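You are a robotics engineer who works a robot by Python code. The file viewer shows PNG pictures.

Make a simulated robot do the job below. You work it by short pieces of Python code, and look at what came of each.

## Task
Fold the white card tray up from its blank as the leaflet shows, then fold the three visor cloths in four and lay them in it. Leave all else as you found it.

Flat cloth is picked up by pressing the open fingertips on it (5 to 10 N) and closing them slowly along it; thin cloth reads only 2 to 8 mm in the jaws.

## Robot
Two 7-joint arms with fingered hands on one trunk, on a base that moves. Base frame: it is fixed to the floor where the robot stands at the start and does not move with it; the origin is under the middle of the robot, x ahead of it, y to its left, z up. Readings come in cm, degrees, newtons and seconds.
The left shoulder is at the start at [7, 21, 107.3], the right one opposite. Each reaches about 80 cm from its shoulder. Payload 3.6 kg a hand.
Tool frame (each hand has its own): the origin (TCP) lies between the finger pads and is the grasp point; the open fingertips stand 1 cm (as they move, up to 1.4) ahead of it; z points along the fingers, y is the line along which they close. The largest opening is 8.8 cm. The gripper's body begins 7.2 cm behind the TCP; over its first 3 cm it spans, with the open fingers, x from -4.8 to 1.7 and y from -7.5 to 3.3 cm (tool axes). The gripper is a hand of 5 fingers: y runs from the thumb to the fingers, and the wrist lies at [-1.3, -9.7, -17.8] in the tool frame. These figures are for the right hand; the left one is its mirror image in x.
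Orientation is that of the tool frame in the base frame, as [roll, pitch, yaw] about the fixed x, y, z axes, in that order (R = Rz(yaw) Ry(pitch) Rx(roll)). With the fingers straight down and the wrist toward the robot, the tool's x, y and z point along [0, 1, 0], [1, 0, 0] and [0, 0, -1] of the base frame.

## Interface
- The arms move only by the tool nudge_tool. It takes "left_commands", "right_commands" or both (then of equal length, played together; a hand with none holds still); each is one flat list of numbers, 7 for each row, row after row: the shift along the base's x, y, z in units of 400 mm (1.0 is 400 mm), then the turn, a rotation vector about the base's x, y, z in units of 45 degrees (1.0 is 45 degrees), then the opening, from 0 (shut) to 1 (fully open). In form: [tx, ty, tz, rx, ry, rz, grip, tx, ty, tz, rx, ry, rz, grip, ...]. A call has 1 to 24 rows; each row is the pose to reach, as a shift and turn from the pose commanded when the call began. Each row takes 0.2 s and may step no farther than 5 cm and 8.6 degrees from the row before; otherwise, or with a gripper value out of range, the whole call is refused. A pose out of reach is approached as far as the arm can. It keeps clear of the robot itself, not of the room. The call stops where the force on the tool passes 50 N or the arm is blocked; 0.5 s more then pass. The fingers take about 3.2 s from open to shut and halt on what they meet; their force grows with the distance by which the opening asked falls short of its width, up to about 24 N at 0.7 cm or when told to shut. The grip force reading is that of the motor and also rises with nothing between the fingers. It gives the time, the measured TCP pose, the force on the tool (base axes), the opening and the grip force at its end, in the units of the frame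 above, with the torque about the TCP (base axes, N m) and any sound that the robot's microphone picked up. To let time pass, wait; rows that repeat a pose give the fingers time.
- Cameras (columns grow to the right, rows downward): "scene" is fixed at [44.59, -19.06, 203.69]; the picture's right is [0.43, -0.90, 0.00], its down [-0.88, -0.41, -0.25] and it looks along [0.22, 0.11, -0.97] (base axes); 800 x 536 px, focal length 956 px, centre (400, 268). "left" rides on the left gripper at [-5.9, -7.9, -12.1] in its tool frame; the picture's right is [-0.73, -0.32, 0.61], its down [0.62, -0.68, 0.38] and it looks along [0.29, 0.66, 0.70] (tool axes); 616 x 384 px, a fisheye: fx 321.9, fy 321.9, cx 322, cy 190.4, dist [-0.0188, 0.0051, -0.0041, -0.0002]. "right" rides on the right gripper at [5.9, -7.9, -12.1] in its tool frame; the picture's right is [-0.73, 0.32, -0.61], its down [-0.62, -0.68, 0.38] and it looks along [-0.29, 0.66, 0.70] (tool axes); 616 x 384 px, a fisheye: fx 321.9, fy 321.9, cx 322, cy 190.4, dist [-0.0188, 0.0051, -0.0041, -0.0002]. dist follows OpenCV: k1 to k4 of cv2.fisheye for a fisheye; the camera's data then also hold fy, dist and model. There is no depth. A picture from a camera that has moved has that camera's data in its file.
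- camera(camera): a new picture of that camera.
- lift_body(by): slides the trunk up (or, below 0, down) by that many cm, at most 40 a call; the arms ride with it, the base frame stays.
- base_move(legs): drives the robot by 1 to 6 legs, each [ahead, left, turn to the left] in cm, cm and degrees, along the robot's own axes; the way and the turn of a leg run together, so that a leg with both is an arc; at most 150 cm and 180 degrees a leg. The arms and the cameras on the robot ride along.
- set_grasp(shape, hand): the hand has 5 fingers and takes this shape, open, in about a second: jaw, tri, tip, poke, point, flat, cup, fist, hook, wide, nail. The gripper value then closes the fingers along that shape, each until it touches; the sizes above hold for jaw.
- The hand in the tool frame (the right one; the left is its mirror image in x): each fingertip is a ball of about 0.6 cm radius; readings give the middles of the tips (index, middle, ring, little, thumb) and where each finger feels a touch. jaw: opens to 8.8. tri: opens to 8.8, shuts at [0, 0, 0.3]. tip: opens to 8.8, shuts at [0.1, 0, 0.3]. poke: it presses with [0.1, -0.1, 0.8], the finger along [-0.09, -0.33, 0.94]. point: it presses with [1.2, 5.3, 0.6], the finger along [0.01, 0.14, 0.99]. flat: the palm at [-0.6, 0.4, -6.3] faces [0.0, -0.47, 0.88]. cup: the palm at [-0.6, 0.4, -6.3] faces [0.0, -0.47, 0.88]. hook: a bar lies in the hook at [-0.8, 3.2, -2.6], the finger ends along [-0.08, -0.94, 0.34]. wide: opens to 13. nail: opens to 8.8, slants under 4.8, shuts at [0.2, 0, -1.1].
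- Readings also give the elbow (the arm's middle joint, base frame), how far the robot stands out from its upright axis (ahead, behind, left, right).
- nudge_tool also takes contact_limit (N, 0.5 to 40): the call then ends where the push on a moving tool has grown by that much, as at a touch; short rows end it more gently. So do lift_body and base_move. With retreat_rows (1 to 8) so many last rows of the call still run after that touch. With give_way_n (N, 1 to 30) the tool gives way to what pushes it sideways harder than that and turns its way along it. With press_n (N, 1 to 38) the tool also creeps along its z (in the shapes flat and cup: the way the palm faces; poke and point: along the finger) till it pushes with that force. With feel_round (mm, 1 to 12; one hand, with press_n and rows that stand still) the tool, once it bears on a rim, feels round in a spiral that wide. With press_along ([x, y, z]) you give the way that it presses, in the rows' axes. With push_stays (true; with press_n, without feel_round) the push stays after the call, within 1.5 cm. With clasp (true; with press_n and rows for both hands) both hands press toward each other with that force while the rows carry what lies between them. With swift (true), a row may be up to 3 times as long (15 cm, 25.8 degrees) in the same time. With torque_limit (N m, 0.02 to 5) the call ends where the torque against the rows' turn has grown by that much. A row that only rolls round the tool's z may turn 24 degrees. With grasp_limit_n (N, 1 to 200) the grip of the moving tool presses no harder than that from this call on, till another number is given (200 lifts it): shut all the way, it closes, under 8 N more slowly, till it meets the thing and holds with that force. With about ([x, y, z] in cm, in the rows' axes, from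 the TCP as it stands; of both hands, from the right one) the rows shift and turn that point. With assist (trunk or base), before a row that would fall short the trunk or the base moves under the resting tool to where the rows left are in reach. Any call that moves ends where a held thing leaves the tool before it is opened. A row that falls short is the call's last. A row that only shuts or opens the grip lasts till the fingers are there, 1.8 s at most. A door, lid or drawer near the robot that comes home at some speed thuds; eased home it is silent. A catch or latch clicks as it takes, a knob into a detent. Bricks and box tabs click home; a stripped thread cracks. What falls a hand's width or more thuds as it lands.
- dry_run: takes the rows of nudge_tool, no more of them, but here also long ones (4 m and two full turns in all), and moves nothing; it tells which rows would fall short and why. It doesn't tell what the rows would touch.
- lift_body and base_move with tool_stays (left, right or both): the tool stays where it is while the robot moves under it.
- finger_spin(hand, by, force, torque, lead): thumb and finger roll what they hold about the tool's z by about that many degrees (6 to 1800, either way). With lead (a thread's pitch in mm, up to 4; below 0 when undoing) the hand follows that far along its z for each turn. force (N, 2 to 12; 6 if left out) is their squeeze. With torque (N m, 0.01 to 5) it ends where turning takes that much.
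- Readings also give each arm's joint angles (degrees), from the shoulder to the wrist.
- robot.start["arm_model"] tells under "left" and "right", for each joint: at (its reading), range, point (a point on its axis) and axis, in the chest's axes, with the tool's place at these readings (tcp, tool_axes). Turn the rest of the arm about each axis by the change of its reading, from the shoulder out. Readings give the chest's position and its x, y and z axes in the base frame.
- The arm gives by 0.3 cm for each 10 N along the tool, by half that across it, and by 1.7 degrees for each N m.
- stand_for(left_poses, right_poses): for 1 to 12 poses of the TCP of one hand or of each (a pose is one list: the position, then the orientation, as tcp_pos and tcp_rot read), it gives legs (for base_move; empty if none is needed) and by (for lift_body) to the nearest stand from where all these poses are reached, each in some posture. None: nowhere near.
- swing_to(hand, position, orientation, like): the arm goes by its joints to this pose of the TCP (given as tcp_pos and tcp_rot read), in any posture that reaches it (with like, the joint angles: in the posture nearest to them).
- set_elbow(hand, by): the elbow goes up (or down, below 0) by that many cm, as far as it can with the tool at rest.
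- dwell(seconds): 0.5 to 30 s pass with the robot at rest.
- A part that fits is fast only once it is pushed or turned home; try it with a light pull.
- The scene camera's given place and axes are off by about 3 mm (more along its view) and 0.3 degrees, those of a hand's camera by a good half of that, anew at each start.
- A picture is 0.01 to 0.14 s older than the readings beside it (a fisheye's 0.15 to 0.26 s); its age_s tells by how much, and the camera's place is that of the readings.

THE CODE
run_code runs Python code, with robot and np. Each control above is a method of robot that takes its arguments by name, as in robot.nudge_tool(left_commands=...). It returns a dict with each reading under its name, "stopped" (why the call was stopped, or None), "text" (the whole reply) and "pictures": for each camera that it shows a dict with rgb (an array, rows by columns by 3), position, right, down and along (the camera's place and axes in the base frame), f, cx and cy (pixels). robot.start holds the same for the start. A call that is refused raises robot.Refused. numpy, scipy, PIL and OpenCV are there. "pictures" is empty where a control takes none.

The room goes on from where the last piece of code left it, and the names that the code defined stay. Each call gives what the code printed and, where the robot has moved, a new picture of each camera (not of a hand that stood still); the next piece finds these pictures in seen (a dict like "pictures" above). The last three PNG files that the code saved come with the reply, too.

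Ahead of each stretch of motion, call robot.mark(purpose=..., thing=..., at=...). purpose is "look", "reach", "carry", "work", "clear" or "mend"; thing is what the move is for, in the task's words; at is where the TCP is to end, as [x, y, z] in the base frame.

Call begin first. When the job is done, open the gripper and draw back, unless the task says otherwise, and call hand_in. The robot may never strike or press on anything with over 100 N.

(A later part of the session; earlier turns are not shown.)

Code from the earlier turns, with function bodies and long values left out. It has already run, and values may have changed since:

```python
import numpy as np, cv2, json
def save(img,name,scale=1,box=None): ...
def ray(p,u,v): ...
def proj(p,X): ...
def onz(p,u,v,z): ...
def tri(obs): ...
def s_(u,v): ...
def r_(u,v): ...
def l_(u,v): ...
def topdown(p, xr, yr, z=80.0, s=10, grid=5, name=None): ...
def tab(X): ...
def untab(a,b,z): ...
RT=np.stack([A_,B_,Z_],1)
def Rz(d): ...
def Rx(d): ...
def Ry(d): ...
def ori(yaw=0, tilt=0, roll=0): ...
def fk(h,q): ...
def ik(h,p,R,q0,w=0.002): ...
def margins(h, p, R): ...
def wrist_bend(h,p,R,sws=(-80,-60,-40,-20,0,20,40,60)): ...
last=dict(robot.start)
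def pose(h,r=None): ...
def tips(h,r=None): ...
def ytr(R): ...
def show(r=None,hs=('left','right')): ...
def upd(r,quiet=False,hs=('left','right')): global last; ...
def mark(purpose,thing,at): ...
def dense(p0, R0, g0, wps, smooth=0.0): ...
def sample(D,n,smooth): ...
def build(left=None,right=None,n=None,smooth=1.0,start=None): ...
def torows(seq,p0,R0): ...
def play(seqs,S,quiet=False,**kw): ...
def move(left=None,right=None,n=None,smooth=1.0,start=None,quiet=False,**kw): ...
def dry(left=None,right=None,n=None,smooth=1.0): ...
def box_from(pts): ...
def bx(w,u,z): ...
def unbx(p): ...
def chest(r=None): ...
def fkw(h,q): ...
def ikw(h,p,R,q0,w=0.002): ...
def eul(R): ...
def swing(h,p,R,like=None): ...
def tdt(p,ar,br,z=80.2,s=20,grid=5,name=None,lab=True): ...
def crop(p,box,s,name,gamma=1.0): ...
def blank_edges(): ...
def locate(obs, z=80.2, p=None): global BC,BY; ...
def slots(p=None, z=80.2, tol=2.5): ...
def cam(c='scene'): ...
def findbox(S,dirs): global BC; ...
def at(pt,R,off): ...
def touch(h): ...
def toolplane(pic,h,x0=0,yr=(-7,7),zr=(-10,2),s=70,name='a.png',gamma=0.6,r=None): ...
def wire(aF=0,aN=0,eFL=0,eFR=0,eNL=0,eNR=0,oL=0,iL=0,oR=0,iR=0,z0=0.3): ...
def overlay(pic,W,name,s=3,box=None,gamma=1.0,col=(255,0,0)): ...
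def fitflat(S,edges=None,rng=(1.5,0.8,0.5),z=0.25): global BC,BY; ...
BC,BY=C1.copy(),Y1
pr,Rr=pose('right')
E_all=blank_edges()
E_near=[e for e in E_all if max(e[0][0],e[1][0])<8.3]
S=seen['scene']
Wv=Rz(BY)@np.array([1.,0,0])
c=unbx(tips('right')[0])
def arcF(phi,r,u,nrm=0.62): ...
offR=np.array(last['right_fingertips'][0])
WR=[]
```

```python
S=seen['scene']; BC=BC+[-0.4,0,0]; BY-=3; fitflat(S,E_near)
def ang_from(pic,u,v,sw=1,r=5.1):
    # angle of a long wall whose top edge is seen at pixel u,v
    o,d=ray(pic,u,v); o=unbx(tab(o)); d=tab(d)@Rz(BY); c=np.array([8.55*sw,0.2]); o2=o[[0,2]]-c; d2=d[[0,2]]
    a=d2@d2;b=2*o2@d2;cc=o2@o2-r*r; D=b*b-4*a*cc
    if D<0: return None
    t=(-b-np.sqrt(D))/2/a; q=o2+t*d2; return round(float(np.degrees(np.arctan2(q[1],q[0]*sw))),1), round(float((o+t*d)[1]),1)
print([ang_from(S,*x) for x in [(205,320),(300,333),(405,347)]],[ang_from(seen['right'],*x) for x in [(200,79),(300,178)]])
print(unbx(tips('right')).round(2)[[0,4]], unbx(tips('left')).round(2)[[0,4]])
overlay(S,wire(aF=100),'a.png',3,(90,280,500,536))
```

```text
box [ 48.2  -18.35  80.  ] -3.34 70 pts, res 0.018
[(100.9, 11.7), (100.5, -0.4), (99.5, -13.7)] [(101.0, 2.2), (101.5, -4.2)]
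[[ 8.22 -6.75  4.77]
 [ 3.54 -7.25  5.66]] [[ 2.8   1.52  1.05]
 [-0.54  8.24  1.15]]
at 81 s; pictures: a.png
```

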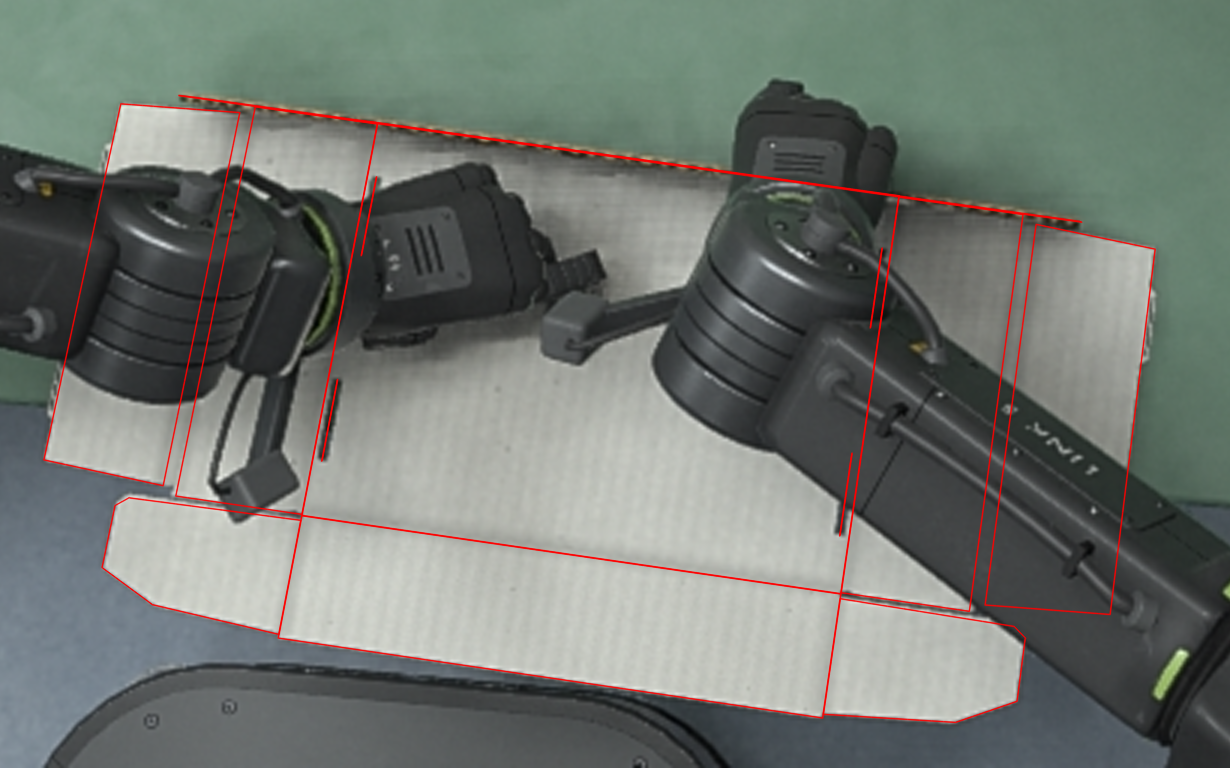

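```python
Wv=Rz(BY)@np.array([1.,0,0]); Uv=Rz(BY)@np.array([0,1.,0])
move(left=[(None,None,None,-4)],press_n=30,push_stays=True,quiet=True)
pr,Rr=pose('right'); offR=np.array(last['right_fingertips'][0]); u0=unbx(tips('right')[0])[1]
mark('work','far long wall of the tray blank',at(arcF(113,4.2,u0),Rr,offR))
move(right=[(at(arcF(114,4.2,u0,0.55),Rr,offR),Rr,None,-4)],contact_limit=8); touch('right')
S=cam(); fitflat(S,E_near)
def topedge(S,sw=1,us=(-10,-6,-2,2,6,10),a0=100):
    # finds the brown cut edge of a long wall in the scene picture
    g=S['rgb'].astype(np.float32); out=[]
    for u in us:
        A=np.arange(55,135,0.5); uu=u+np.linspace(-1.5,1.5,15); f=np.radians(A)
        q=np.stack(np.broadcast_arrays(sw*(8.55+5.1*np.cos(f))[:,None],uu[None],(0.2+5.1*np.sin(f))[:,None]),-1)
        uv=proj(S,(BC+q@Rz(BY).T)@RT.T).astype(np.float32); c=cv2.remap(g,uv[...,0],uv[...,1],cv2.INTER_LINEAR).mean(1)
        sc=c[:,0]-c[:,2]; k=np.argmax(sc)
        if sc[k]>18: out.append((u,float(A[k])))
    return out
print('loaded',topedge(S))
pr,Rr=pose('right'); mark('clear','far long wall of the tray blank',pr+Wv*3.2)
move(right=[(pr+Wv*3.2+[0,0,0.1],Rr,None,0.8)]); touch('right')
S=cam(); fitflat(S,E_near); print('free',topedge(S))
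```

```text
t 83.5 stopped None | robot [10.54, 2.71, 20.2] chest z 122.13
  * left_still pressing with 30
  * left_touch [[-0.2, 3.89, 0.41], None, None, None, [0.28, -3.85, 0.4]]
  * right_touch [[0.32, 2.38, -0.47], None, None, None, None]
  * right joints allow a turn about the tool's z of [20.0, -160.0]
  right [ 52.57 -25.67  83.74] [ 0.9 -9.5 -0.2] F [ 5.1 -2.7  2.8] w 3.84 gf 0.1 elb [ 29. -49. 112.] q [44, 65, -77, 122, 32, -63, 67]
  touch idx off [ 0.17 -0.12  0.64] box [ 7.18 -6.55  3.81] centre [ 7.42 -6.7   4.42]
box [ 48.19 -18.36  80.  ] -3.36 68 pts, res 0.021
loaded [(-2, 112.5), (2, 112.5), (6, 112.0), (10, 112.5)]
t 86.0 stopped None | robot [10.54, 2.71, 20.2] chest z 122.13
  * left_still pressing with 30
  * left_touch [[-0.28, 3.72, 0.38], None, None, None, [0.43, -3.79, 0.41]]
  * right_touch [[0.02, 2.02, -1.23], [-0.9, 1.77, -1.93], None, None, None]
  * right joints allow a turn about the tool's z of [30.0, -140.0]
  right [ 55.66 -25.89  83.56] [ 0.9 -9.9 -0.2] F [1.5 0.5 0.3] w 3.81 gf 0.1 elb [ 31. -48. 111.] q [46, 62, -76, 115, 36, -62, 62]
  touch idx off [-0.13 -0.48 -0.12] box [10.09 -6.89  4.42] centre [10.53 -6.73  4.22]
  touch mid off [-0.09  2.2   2.05] box [10.03 -7.82  5.16] centre [ 8.22 -7.85  7.56]
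box [ 48.2  -18.36  80.  ] -3.35 71 pts, res 0.016
free [(-2, 69.5), (2, 69.5), (6, 69.5), (10, 69.5)]
at 86 s; pictures: scene, right
```

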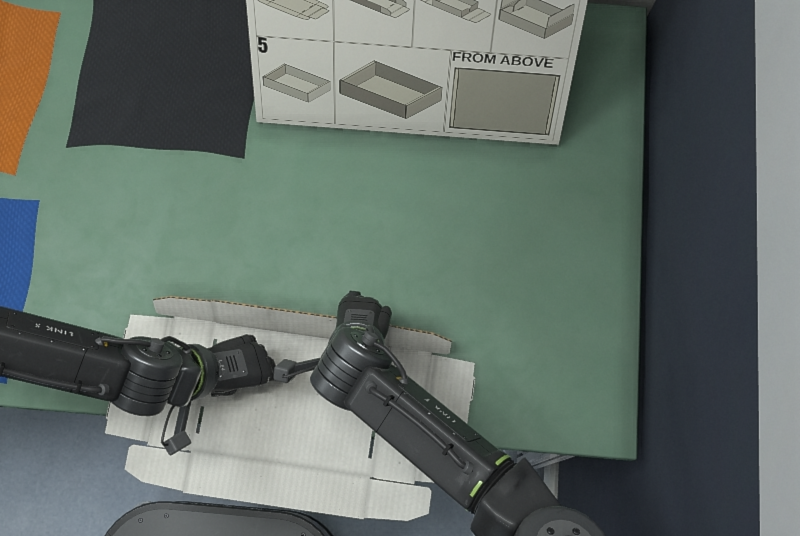

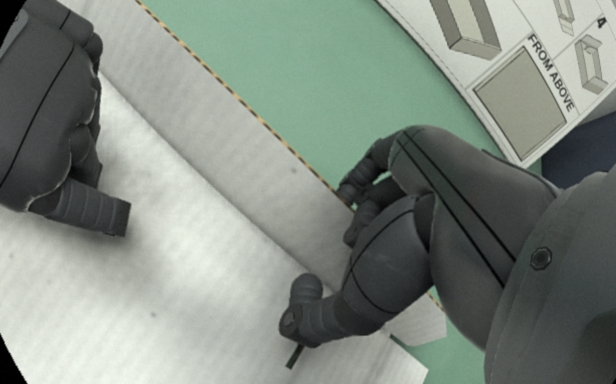

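```python
pr,Rr=pose('right'); offR7=np.array([0.03,3.62,-0.38])
tgt=at(bx(12.4,-6.7,3.5),Rr,offR7); print((tgt-pr).round(2))
mark('clear','far long wall of the tray blank',tgt)
move(right=[(pr+(tgt-pr)*0.5+[0,0,0.3],Rr,0.7,-3),(tgt,Rr,0.7,-3)]); touch('right'); print(last['right_fingertips'],unbx(tips('right')).round(2)[[0,4]])
def topedge(S,sw=1,us=(-10,-6,-2,2,6,10),lo=30,hi=150):
    g=S['rgb'].astype(np.float32); out=[]
    for u in us:
        A=np.arange(lo,hi,0.5); uu=u+np.linspace(-1.5,1.5,15); f=np.radians(A)
        q=np.stack(np.broadcast_arrays(sw*(8.55+5.1*np.cos(f))[:,None],uu[None],(0.2+5.1*np.sin(f))[:,None]),-1)
        uv=proj(S,(BC+q@Rz(BY).T)@RT.T).astype(np.float32); c=cv2.remap(g,uv[...,0],uv[...,1],cv2.INTER_LINEAR).mean(1)
        sc=c[:,0]-c[:,2]; k=np.argmax(sc)
        if sc[k]>15: out.append((u,float(A[k])))
    return out
S=cam(); print('free',topedge(S),topedge(cam('right'),us=(-2,2)))
```

```text
[0.9  0.03 0.19]
t 87.7 stopped None | robot [10.53, 2.71, 20.2] chest z 122.13
  * left_still pressing with 30
  * left_touch [[-0.24, 3.8, 0.48], None, None, None, [0.37, -3.87, 0.34]]
  * right joints allow a turn about the tool's z of [120.0, -140.0]
  right [ 56.53 -25.86  83.68] [ 0.9 -9.9 -0.3] F [ 0.  -1.3  0. ] w 6.11 gf 0.1 elb [ 31. -48. 111.] q [47, 61, -76, 114, 38, -62, 61]
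  no touch
[[0.04, 3.75, -0.33], [-0.85, -0.28, -3.9], [-2.12, -0.63, -4.57], [-3.17, -0.65, -5.18], [0.01, -3.71, -0.35]] [[12.49 -6.68  3.36]
 [ 5.16 -7.26  4.66]]
free [(-2, 56.5), (2, 56.5), (6, 56.5)] [(-2, 57.5), (2, 58.0)]
at 88 s; pictures: scene, right
```

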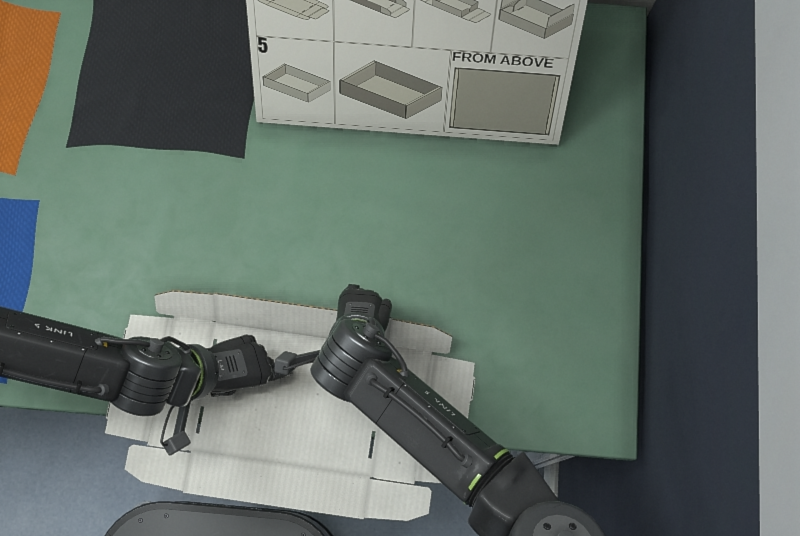

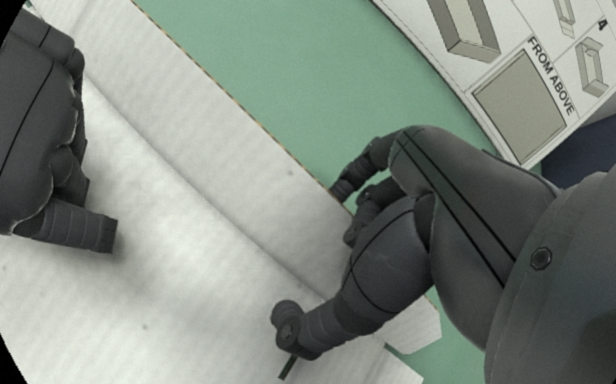

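```python
pl,Rl=pose('left'); Rh=ori(BY-88,0.3); q=bx(-1.5,5.2,0.72)
pr,Rr=pose('right'); offR7=np.array(last['right_fingertips'][0]); WR=[]
for phi,r,tl in [(62,4.3,-10),(80,4.2,-9),(100,4.15,-8),(120,4.15,-6),(135,4.2,-5),(147,4.2,-4)]:
    R=ori(BY+4,tl); WR.append((at(arcF(phi,r,-6.7,0.68),R,offR7),R,None,-2))
WL=[(pl+[0,0,0.9],None,None,-1.5),(q+[0,0,0.8],Rh,None),(q+[0,0,0.2],None,None,-1)]
dry(left=WL); dry(right=WR)
mark('work','tray blank, held down',q)
move(left=WL,quiet=True); move(left=[(None,None,None,-4)],press_n=30,push_stays=True); touch('left')
mark('work','far long wall of the tray blank',WR[-1][0])
move(right=WR,contact_limit=12); touch('right')
S=cam(); fitflat(S,E_near); print('loaded',topedge(S,hi=175),topedge(cam('right'),us=(-2,2),hi=175))
```

```text
6 rows: every row is in reach
left fingertips at the last pose, as now bent (base frame): [[49.8, 1.0, 80.0], [49.2, 5.0, 83.7], [50.4, 5.7, 84.4], [51.3, 6.0, 84.9], [47.4, 7.9, 80.0]]
12 rows: every row is in reach
right fingertips at the last pose, as now bent (base frame): [[58.7, -5.1, 83.1], [55.5, -7.2, 86.9], [55.7, -8.5, 87.7], [56.1, -9.4, 88.3], [51.8, -7.7, 83.7]]
t 90.9 stopped None | robot [10.53, 2.71, 20.2] chest z 122.27
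  * left_mean force [5.62, 0.35, 28.45]
  * left_still pressing with 30
  * left_touch [[-0.26, 3.82, 0.37], None, None, None, [0.19, -3.67, 0.25]]
  * right_mean force [0.56, -0.96, -0.88]
  * left joints allow a turn about the tool's z of [0.0, -70.0]
  left [ 47.29 -13.2   80.69] [-91.8   0.7   0.3] F [ 5.  -0.6 28.7] w 6.04 gf 0.1 elb [ 48.  20. 116.] q [81, 6, -126, 94, 66, -17, 12]
  touch idx off [-0.23  0.25  0.64] box [-1.36  1.26  0.37] centre [-1.14  1.53  1.  ]
  touch thb off [-0.21 -0.03  0.72] box [-1.12  8.76  0.4 ] centre [-0.91  8.75  1.12]
t 94.6 stopped None | robot [10.54, 2.71, 20.2] chest z 122.28
  * left_still pressing with 30
  * left_touch [[-0.19, 3.93, 0.44], None, None, None, [0.39, -3.64, 0.34]]
  * right_touch [[0.1, 3.82, 0.34], None, None, None, None]
  * right joints allow a turn about the tool's z of [20.0, -40.0]
  right [ 49.61 -25.43  83.35] [ 0.7 -3.6  0.3] F [ 5.7 -1.6  5.8] w 6.14 gf 0.0 elb [ 27. -50. 112.] q [36, 69, -77, 129, 18, -61, 76]
  touch idx off [0.08 0.05 0.59] box [ 5.6  -6.61  2.77] centre [ 5.59 -6.7   3.36]
box [ 48.15 -18.35  80.  ] -3.35 61 pts, res 0.02
loaded [(-2, 140.5), (6, 140.5), (10, 140.0)] [(-2, 139.0), (2, 139.5)]
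at 95 s; pictures: scene, right, left
```

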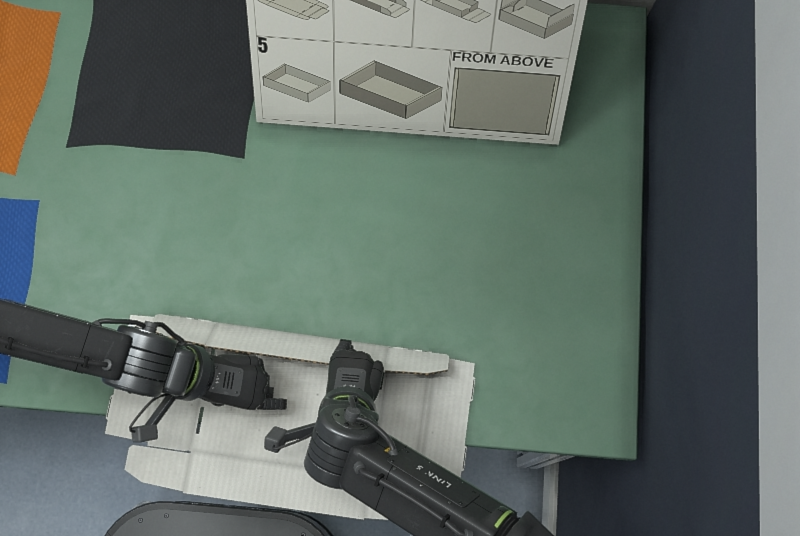

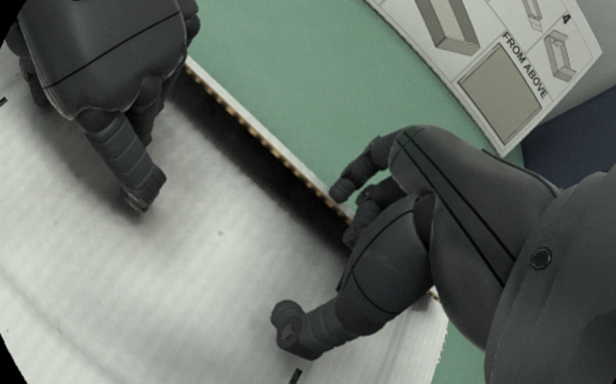

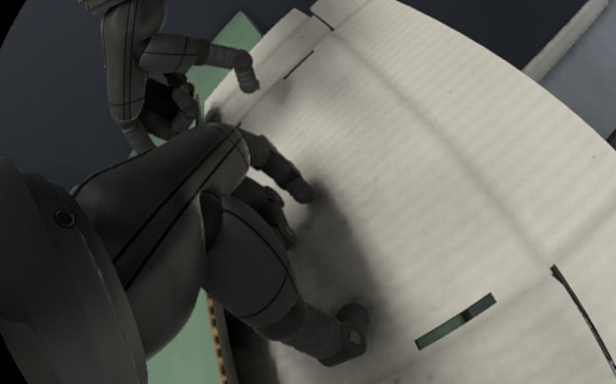

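```python
pr,Rr=pose('right'); WR=[]
for phi,r,tl in [(158,4.25,-4),(172,4.3,-4)]:
    R=ori(BY+4,tl); WR.append((at(arcF(phi,r,-6.7,0.72),R,offR7),R,None,-3))
mark('work','far long wall of the tray blank',WR[-1][0])
move(right=WR,contact_limit=6); touch('right')
S=cam(); print('loaded',topedge(S,hi=180),topedge(cam('right'),us=(-2,2),hi=180))
```

```text
t 95.8 stopped stopped in row 3 (right hand): the force on the tool changed by as much as was asked; the commanded pose now lies on the row's line, as far along as the tool got | robot [10.54, 2.71, 20.2] chest z 122.26
  * left_still pressing with 30
  * left_touch [[-0.23, 3.91, 0.39], None, None, None, [0.41, -3.72, 0.36]]
  * right_touch [[0.18, 3.73, 0.35], None, None, None, None]
  * right joints allow a turn about the tool's z of [20.0, -40.0]
  * stopped in row 3 (right hand) the force on the tool changed by as much as was asked; the commanded pose now lies on the row's line, as far along as the tool got
  right [ 49.7  -25.45  83.35] [ 0.6 -3.1  0.2] F [ 5.5 -1.9  2.9] w 6.17 gf 0.0 elb [ 26. -50. 112.] q [36, 69, -76, 129, 17, -61, 76]
  touch idx off [0.18 0.02 0.58] box [ 5.64 -6.56  2.8 ] centre [ 5.67 -6.74  3.38]
loaded [(-2, 142.0)] [(-2, 140.0), (2, 140.0)]
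at 96 s; pictures: scene
```

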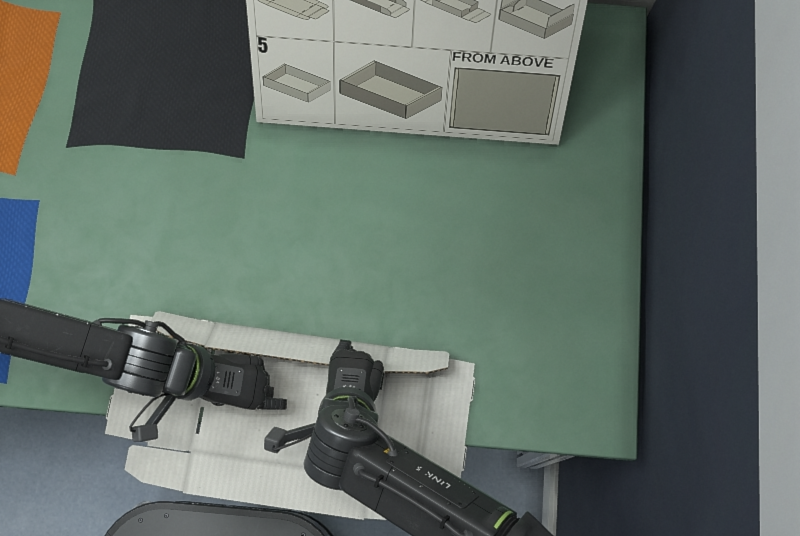

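```python
def arcN(phi,r,u,nrm=0.75):
    f=np.radians(phi); return bx(-(8.55+r*np.cos(f)+nrm*np.sin(f)),u,0.22+r*np.sin(f)-nrm*np.cos(f))
Wv=Rz(BY)@np.array([1.,0,0]); Uv=Rz(BY)@np.array([0,1.,0])
offT5=np.array([-0.02,-2.82,-1.0])
R1=ori(BY+4,-5); RN=ori(BY+14,25)
W1=[(at(arcF(120,4.3,-6.7,0.7),R1,offR7),R1,None,-2),(at(arcF(98,4.6,-6.7,0.7),R1,offR7),R1,None,-2),(at(bx(9.9,-6.7,5.6),R1,offR7),R1,None,-2),(at(bx(9.0,-6.7,7.4),R1,offR7),R1,None,-1.5)]
W2=[(at(bx(-8,-7.2,6.5),ori(BY+10,12),offT5),ori(BY+10,12),0.55,3.2),(at(bx(-14.6,-7.2,3.0),RN,offT5),RN,0.5,3.0),(at(bx(-15.2,-7.2,-0.75),RN,offT5),RN,None,1.5)]
W3=[(at(bx(-13.3,-7.2,-0.7),RN,offT5),RN,None,-2)]
for phi,r,tl in [(25,4.6,24),(50,4.45,22),(75,4.3,19),(100,4.2,15),(122,4.2,11),(141,4.2,8)]:
    R=ori(BY+12,tl); W3.append((at(arcN(phi,r,-7.2),R,offT5),R,None,-2))
dry(right=W1+W2); dry(right=[(W2[0][0],W2[0][1],None,-4),(W2[2][0],W2[2][1],None,-5)]+W3)
```

```text
16 rows: every row is in reach
right fingertips at the last pose, as now bent (base frame): [[44.3, -8.4, 81.1], [40.3, -11.7, 82.8], [40.5, -13.1, 83.4], [40.7, -14.2, 83.9], [38.4, -12.0, 78.3]]
23 rows: every row is in reach
right fingertips at the last pose, as now bent (base frame): [[53.6, -5.6, 83.3], [50.2, -8.5, 86.5], [50.5, -9.8, 87.2], [50.8, -10.7, 87.8], [47.2, -9.3, 82.7]]
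at 96 s; pictures: scene
```

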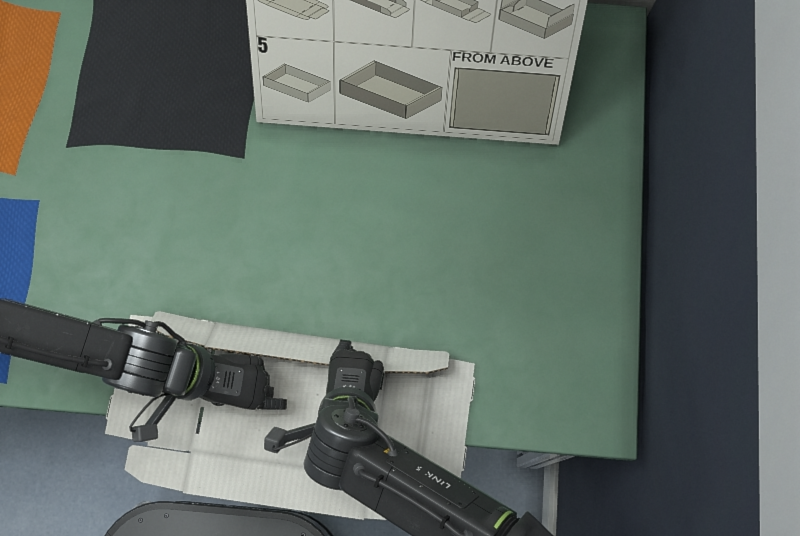

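```python
mark('reach','near long wall of the tray blank',W2[-1][0])
move(right=W1+W2); touch('right'); print(last['right_fingertips'],unbx(tips('right')).round(2)[[0,4]])
S=cam(); fitflat(S,E_near); print('free',topedge(S),topedge(cam('right'),us=(-2,2,6)))
```

```text
t 99.6 stopped None | robot [10.53, 2.71, 20.2] chest z 122.31
  * left_still pressing with 30
  * left_touch [[-0.23, 3.83, 0.39], None, None, None, [0.42, -3.7, 0.31]]
  * right joints allow a turn about the tool's z of [110.0, -70.0]
  right [ 35.24 -24.09  79.39] [10.9 23.8 -0.5] F [-1.  -0.5  1.2] w 4.25 gf 0.1 elb [ 19. -51. 110.] q [5, 72, -92, 129, -66, -65, 115]
  no touch
[[0.09, 2.79, -1.0], [-0.84, -0.31, -4.06], [-2.12, -0.63, -4.57], [-3.17, -0.65, -5.18], [0.04, -2.8, -1.2]] [[-10.5   -5.85   1.43]
 [-15.52  -7.18  -0.64]]
box [ 48.14 -18.36  80.  ] -3.39 69 pts, res 0.017
free [(-10, 74.5), (-6, 74.5), (-2, 74.5), (2, 74.5), (6, 74.5), (10, 74.5)] []
at 100 s; pictures: scene, right
```

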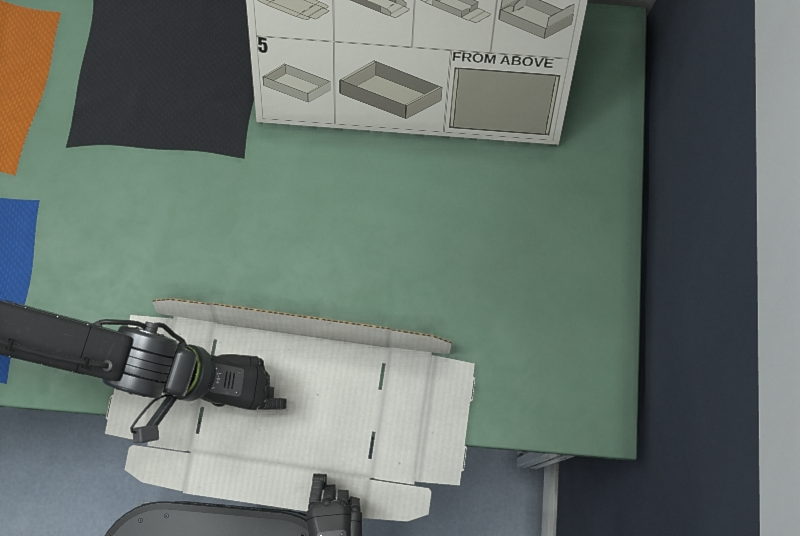

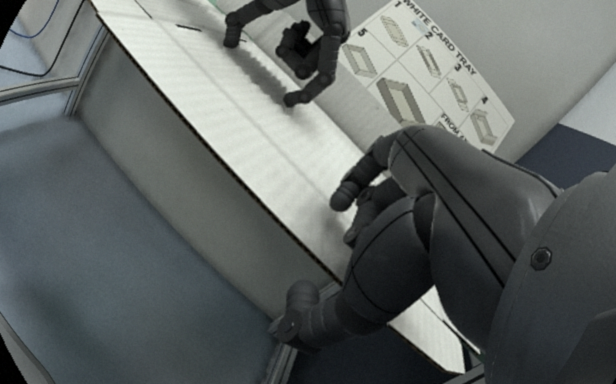

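```python
crop(seen['right'],(320,0,530,190),6,'a.png',0.9)
offT5=np.array([0.02,-2.8,-1.15])
W3=[(at(bx(-13.35,-7.2,-0.7),RN,offT5),RN,None,-3)]
for phi,r,tl in [(25,4.6,24),(50,4.45,22),(75,4.3,19),(100,4.2,15),(122,4.2,11),(138,4.2,8)]:
    R=ori(BY+12,tl); W3.append((at(arcN(phi,r,-7.2),R,offT5),R,None,-2))
mark('work','near long wall of the tray blank',W3[-1][0])
move(right=W3,contact_limit=11); touch('right'); print(unbx(tips('right')).round(2)[[0,4]])
E_ends=[e for e in E_all if max(abs(e[0][0]),abs(e[1][0]))<8.3]
S=cam(); fitflat(S,E_ends); print('loaded',topedge(S,-1,hi=170),topedge(cam('right'),-1,us=(-2,2),hi=170))
```

```text
t 105.1 stopped None | robot [10.53, 2.71, 20.2] chest z 122.31
  * left_still pressing with 30
  * left_touch [[-0.16, 3.87, 0.37], None, None, None, [0.47, -3.59, 0.35]]
  * right_touch [None, None, None, None, [-0.24, -2.52, -0.33]]
  * right joints allow a turn about the tool's z of [30.0, -40.0]
  right [ 44.48 -24.74  82.95] [8.4 8.1 0.3] F [-6.5 -0.9  2.6] w 4.34 gf 0.1 elb [ 23. -52. 113.] q [23, 76, -80, 136, -14, -54, 89]
  touch thb off [-0.34  0.39  0.85] box [-5.71 -7.34  2.92] centre [-6.28 -7.12  3.71]
[[-0.73 -5.97  4.33]
 [-6.28 -7.12  3.71]]
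box [ 48.3 -18.4  80. ] -2.69 30 pts, res 0.022
loaded [] []
at 105 s; pictures: scene, right, a.png
```

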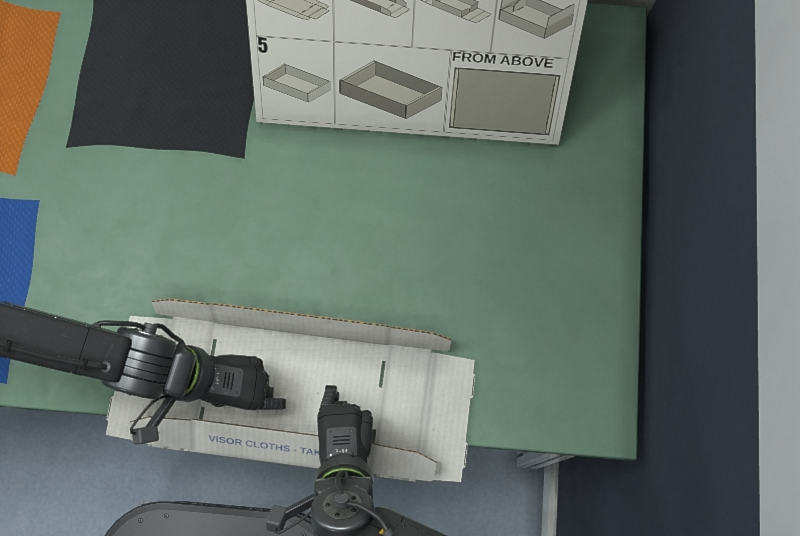

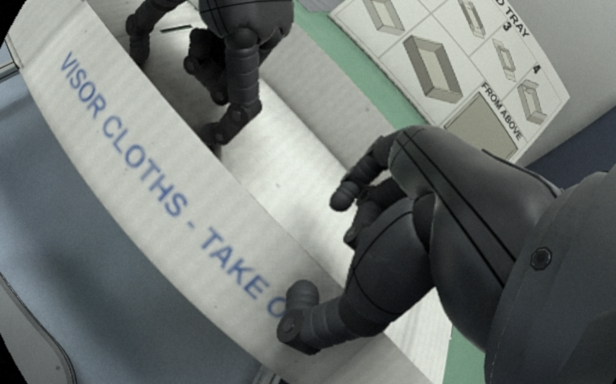

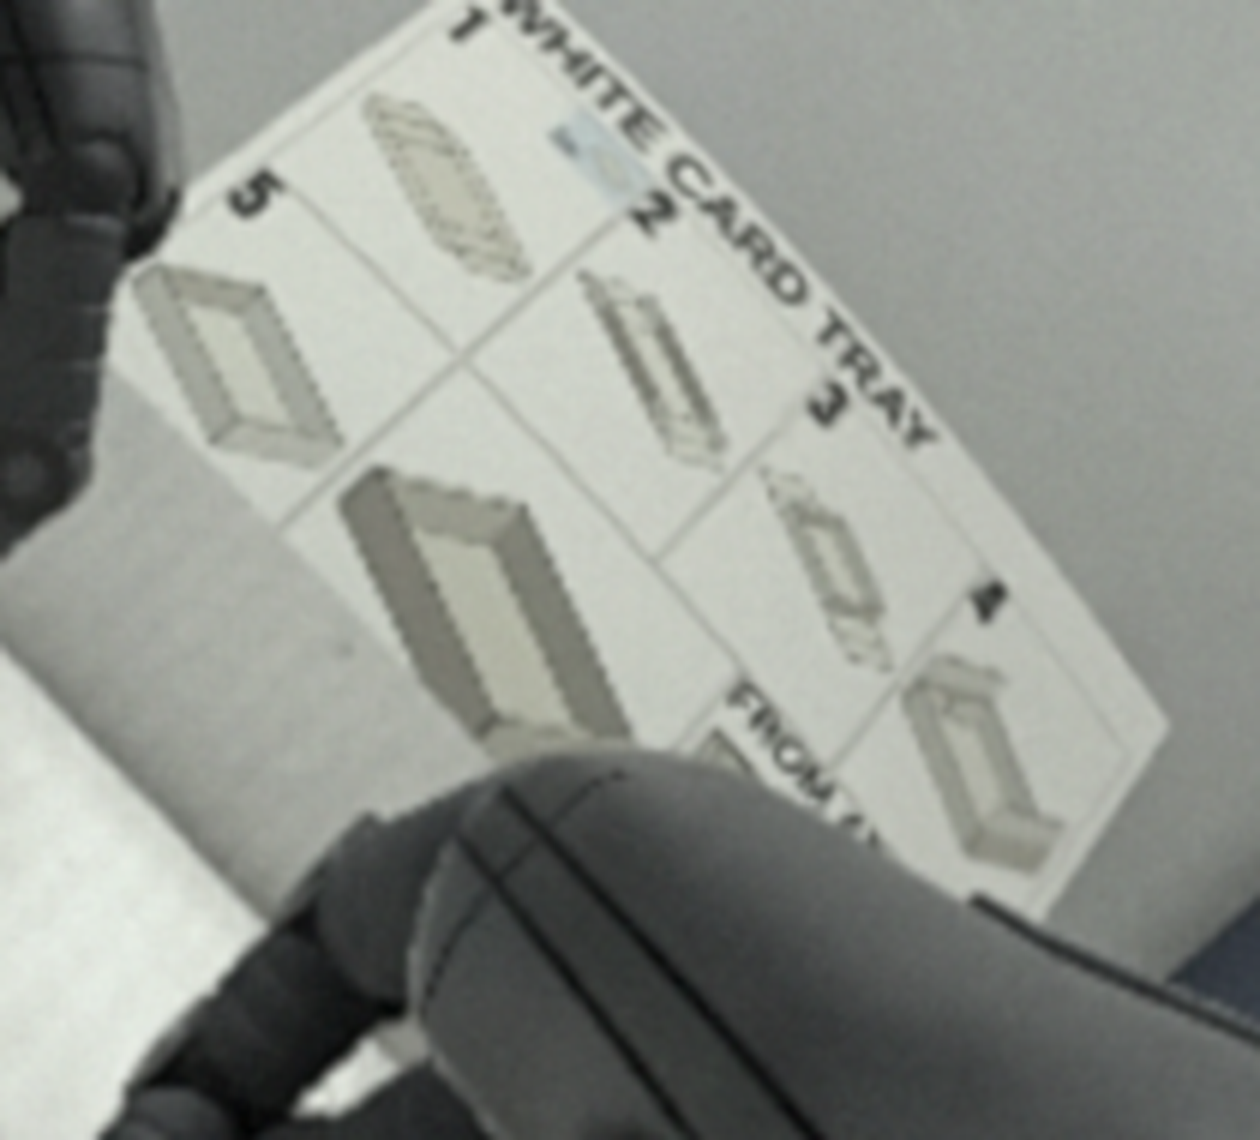

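```python
NG=[0.42,0.5,0.7,1.0]
def nT(g): return np.array([0,np.interp(g,NG,[-2.47,-2.8,-3.71,-5.03]),np.interp(g,NG,[-1.2,-1.15,-0.42,0.11])])
def nI(g,h): return np.array([0.08*(1 if h=='right' else -1),np.interp(g,NG,[2.39,2.79,3.68,4.86]),np.interp(g,NG,[-1.08,-1.0,-0.35,0.22])])
def earpt(sw,su,e,aw=76,x=5.5,y=2.7,nrm=0.8):
    a=np.radians(aw); e=np.radians(e); d=np.array([sw*np.cos(a),0,np.sin(a)]); n=np.array([-sw*np.sin(a),0,np.cos(a)]); U=np.array([0,su,0.])
    t=U*np.cos(e)+n*np.sin(e); m=-U*np.sin(e)+n*np.cos(e)
    return np.array([8.55*sw,11.54*su,0.2])+d*y+t*x-m*nrm
def TW(pt,R,g,n): return (at(bx(*pt),R,nT(g)),R,g,n)
for e in (0,45,90,120,140): print(e,earpt(-1,-1,e).round(1))
R0_=ori(BY+12,8); RE=ori(BY+22,24)
W=[(at(arcN(141,4.2,-7.2),R0_,offT5),R0_,0.5,-1)]
for phi,r,tl,g,u in [(122,4.2,11,0.5,-7.2),(100,4.1,15,0.6,-7.3),(78,3.9,19,0.72,-7.8)]:
    R=ori(BY+14,tl); W.append((at(arcN(phi,r,u,0.85),R,nT(g)),R,g,-2))
W+=[TW((-11.2,-11,3.1),RE,0.88,-3),TW((-11.0,-17,2.7),RE,1.0,-3)]
WE=[TW(earpt(-1,-1,e,aw),RE,1.0,-n) for e,aw,n in [(0,75,1),(25,77,1.5),(50,79,1.5),(75,79,1.5),(100,77,1.5),(122,75,1.5),(140,73,2)]]
dry(right=W+WE)
mark('reach','near right ear of the tray blank',W[-1][0])
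move(right=W); touch('right'); print(unbx(tips('right')).round(2)[[0,4]])
S=cam(); fitflat(S,E_ends); print('far',topedge(S),'near',topedge(S,-1))
```

```text
0 [-10.  -17.    2.6]
45 [ -6.  -16.    3.6]
90 [ -3.9 -12.3   4.2]
120 [-4.2 -9.5  4.1]
140 [-5.2 -7.8  3.8]
24 rows: every row is in reach
right fingertips at the last pose, as now bent (base frame): [[54.2, -4.9, 88.1], [51.7, -8.2, 89.6], [52.2, -9.5, 90.0], [52.5, -10.5, 90.5], [50.2, -8.3, 85.9]]
t 108.4 stopped None | robot [10.53, 2.71, 20.2] chest z 122.31
  * left_still pressing with 30
  * left_touch [[-0.19, 3.84, 0.45], None, None, None, [0.48, -3.59, 0.32]]
  * right joints allow a turn about the tool's z of [60.0, -40.0]
  right [ 40.99 -33.34  84.72] [19.3 24.1  0. ] F [-1.8  0.4 -0.2] w 8.09 gf 0.0 elb [ 18. -53. 122.] q [10, 94, -83, 128, -76, -41, 139]
  no touch
[[ -2.52 -13.56   6.5 ]
 [-10.77 -16.98   2.57]]
box [ 48.31 -18.4   80.  ] -2.68 23 pts, res 0.015
far [(-10, 74.5), (-6, 74.5), (-2, 74.5), (2, 74.5), (6, 74.5), (10, 75.0)] near [(-10, 70.5), (-6, 70.5), (-2, 70.0), (2, 70.5), (6, 70.5), (10, 70.5)]
at 109 s; pictures: scene, right
```

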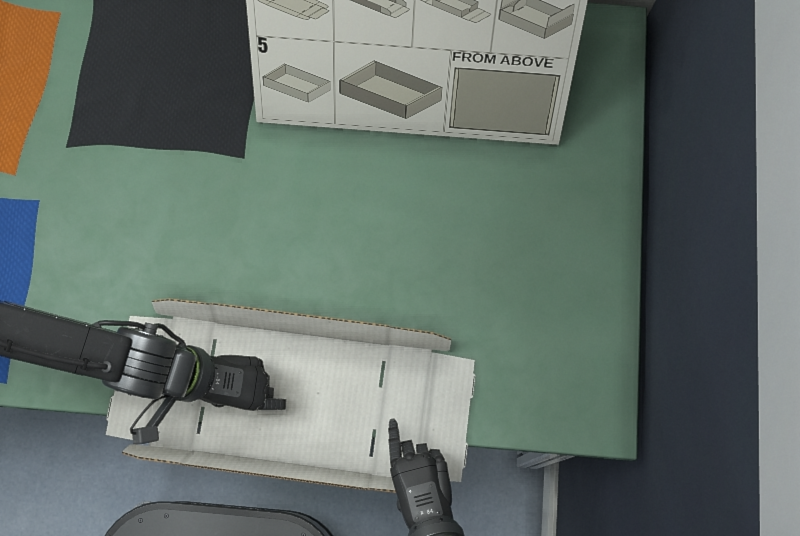

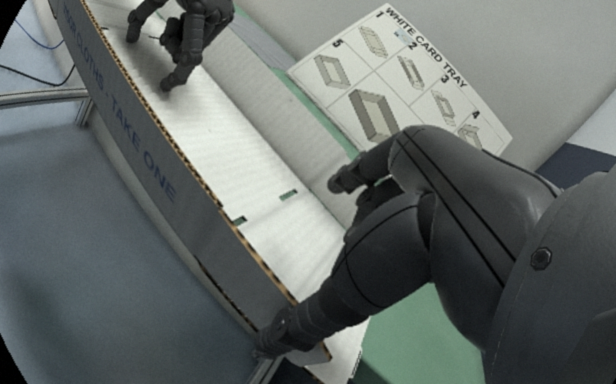

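```python
WE=[TW(earpt(-1,-1,e,aw),RE,1.0,-n) for e,aw,n in [(8,72,1),(30,74,1.5),(52,75,1.5),(75,75,1.5),(100,74,1.5),(122,72,1.5),(140,70,2)]]
dry(right=WE)
mark('work','near right ear of the tray blank',WE[-1][0])
move(right=WE,smooth=0.5); touch('right'); print(unbx(tips('right')).round(2)[[0,4]])
S=cam(); print('near',topedge(S,-1))
overlay(cam('right'),{k:v for k,v in wire(74.5,70,0,0,0,140).items() if k in('ear-1-1','wall-1')},'a.png',3,(100,100,450,384),0.8)
```

```text
11 rows: every row is in reach
right fingertips at the last pose, as now bent (base frame): [[55.7, -3.6, 88.1], [51.4, -8.3, 89.9], [51.8, -9.6, 90.3], [52.2, -10.6, 90.8], [48.9, -9.4, 84.2]]
t 114.5 stopped None | robot [10.54, 2.71, 20.2] chest z 122.31
  * left_still pressing with 30
  * left_touch [[-0.2, 3.79, 0.33], None, None, None, [0.5, -3.55, 0.42]]
  * right_touch [None, None, None, None, [0.63, -5.12, 0.2]]
  * right joints allow a turn about the tool's z of [50.0, -240.0]
  right [ 46.64 -24.5   86.33] [19.4 24.1 -0.2] F [-1.4 -1.4  0.3] w 7.75 gf 0.1 elb [ 21. -52. 115.] q [16, 81, -75, 134, -42, -41, 103]
  touch thb off [ 0.46 -0.31  0.13] box [-5.87 -7.31  4.05] centre [-5.48 -7.65  4.3 ]
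[[ 2.7  -4.46  8.11]
 [-5.48 -7.65  4.3 ]]
near [(-6, 69.0), (-2, 69.0), (2, 69.5), (6, 69.5), (10, 69.5)]
at 116 s; pictures: scene, right, a.png
```

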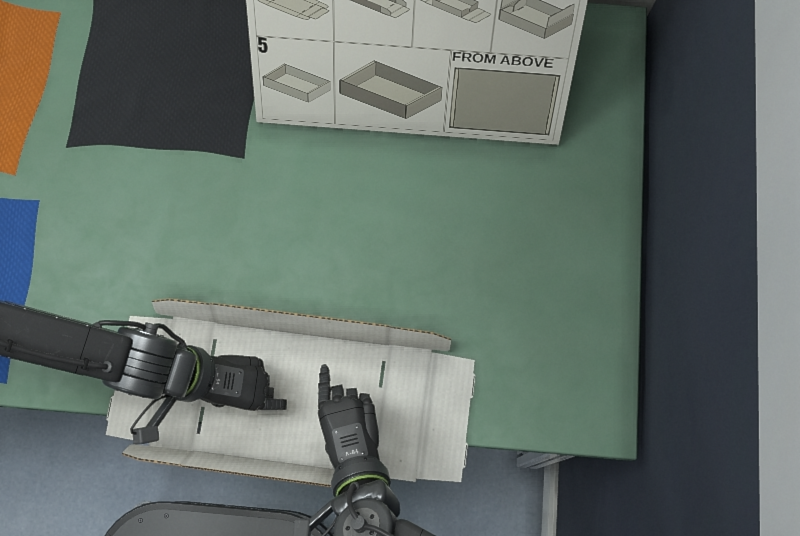

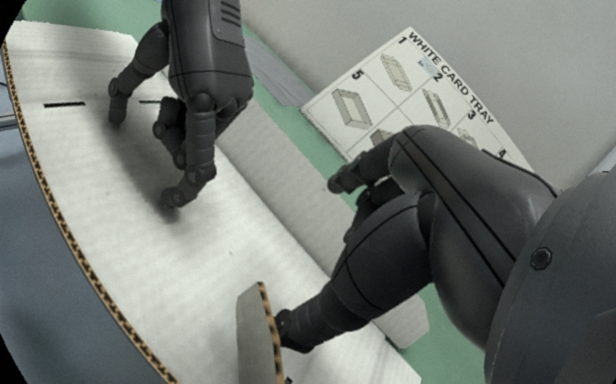

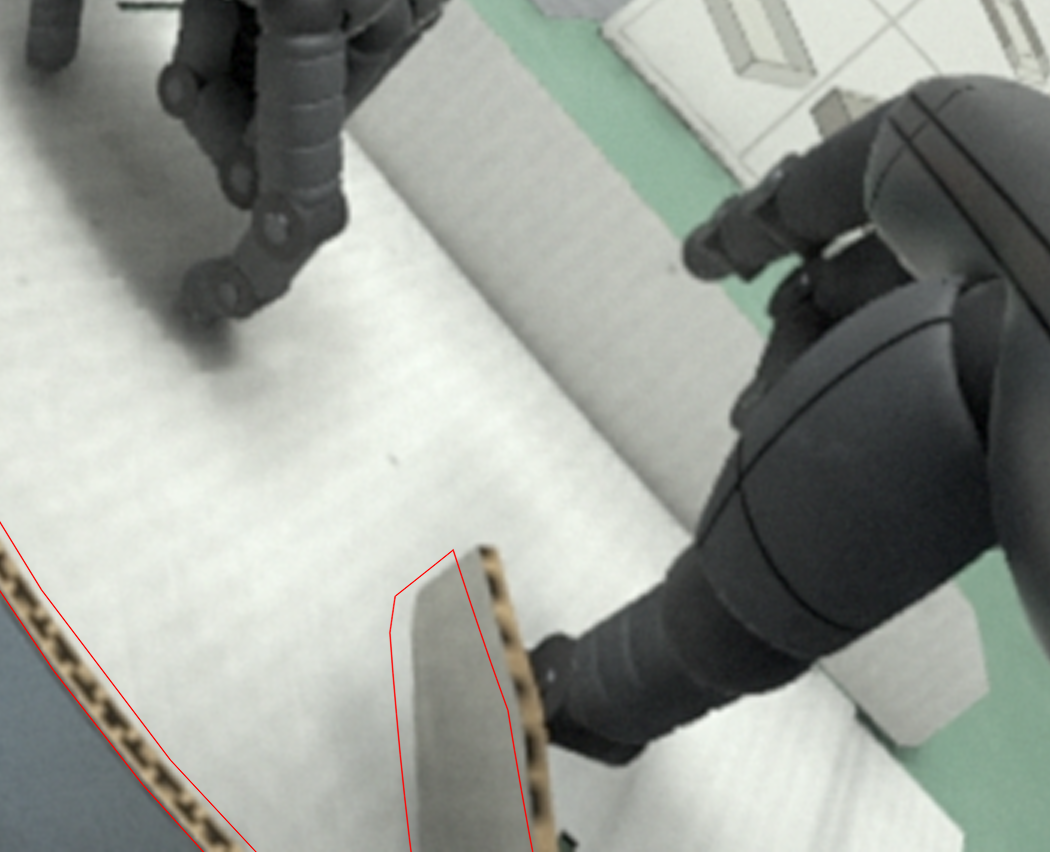

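```python
print(last['right_fingertips'])
RE2=ori(BY+22,21)
W=[TW(earpt(-1,-1,e,72,y=y),RE,1.0,-n) for e,y,n in [(115,2.7,1.5),(90,2.9,1.5),(66,3.1,1.5)]]
W+=[TW((1.5,-17,6.0),RE2,1.0,3.2),TW((9.8,-17.2,6.7),RE2,1.0,3.2),TW((12.2,-17.1,5.2),RE2,1.0,2),TW((11.7,-17,2.3),RE2,1.0,2)]
WE=[TW(earpt(1,-1,e,aw,y=y,nrm=nr),RE2,1.0,-n) for e,aw,y,nr,n in [(8,76,2.0,1.4,1.5),(30,78,2.0,1.3,1.5),(52,79,2.1,1.1,1.5),(75,79,2.2,0.9,1.5),(100,78,2.3,0.8,1.5),(122,76,2.4,0.7,1.5),(140,74,2.4,0.65,2)]]
dry(right=W+WE)
mark('reach','far right ear of the tray blank',W[-1][0]); move(right=W,quiet=True); touch('right')
S1=cam()
mark('work','far right ear of the tray blank',WE[-1][0]); move(right=WE,smooth=0.5); touch('right'); print(unbx(tips('right')).round(2)[[0,4]])
S=cam(); print('far',topedge(S),'near',topedge(S,-1))
overlay(cam('right'),{k:v for k,v in wire(74.5,70,0,140,0,72).items() if k in('ear-1-1','ear1-1','wall1')},'a.png',2,None,0.8)
```

```text
[[0.06, 4.76, 0.18], [-0.84, -0.31, -4.06], [-2.12, -0.63, -4.57], [-3.17, -0.65, -5.18], [0.17, -4.81, 0.07]]
24 rows: every row is in reach
right fingertips at the last pose, as now bent (base frame): [[66.2, 0.0, 87.0], [62.0, -4.6, 89.1], [62.4, -5.9, 89.6], [62.8, -6.9, 90.1], [59.5, -5.7, 83.8]]
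  no touch
t 125.1 stopped None | robot [10.53, 2.71, 20.2] chest z 122.19
  * left_still pressing with 30
  * left_touch [[-0.32, 3.78, 0.31], None, None, None, [0.45, -3.71, 0.44]]
  * right_touch [None, None, None, None, [0.19, -4.58, 0.46]]
  * right joints allow a turn about the tool's z of [60.0, -30.0]
  right [ 57.67 -24.8   85.54] [19.6 21.  -0.5] F [-2.1 -1.3  0.6] w 8.12 gf 0.0 elb [ 25. -50. 110.] q [26, 69, -65, 118, -8, -31, 75]
  touch thb off [0.2  0.53 0.29] box [ 5.78 -7.34  3.47] centre [ 5.3  -7.75  3.55]
[[13.8  -4.19  7.08]
 [ 5.3  -7.75  3.55]]
far [(-10, 145.0), (-2, 71.5), (2, 71.5), (6, 71.5), (10, 71.5)] near [(-10, 68.0), (-6, 67.5), (-2, 67.5), (2, 67.5), (6, 68.0), (10, 68.0)]
at 126 s; pictures: scene, right, a.png
```

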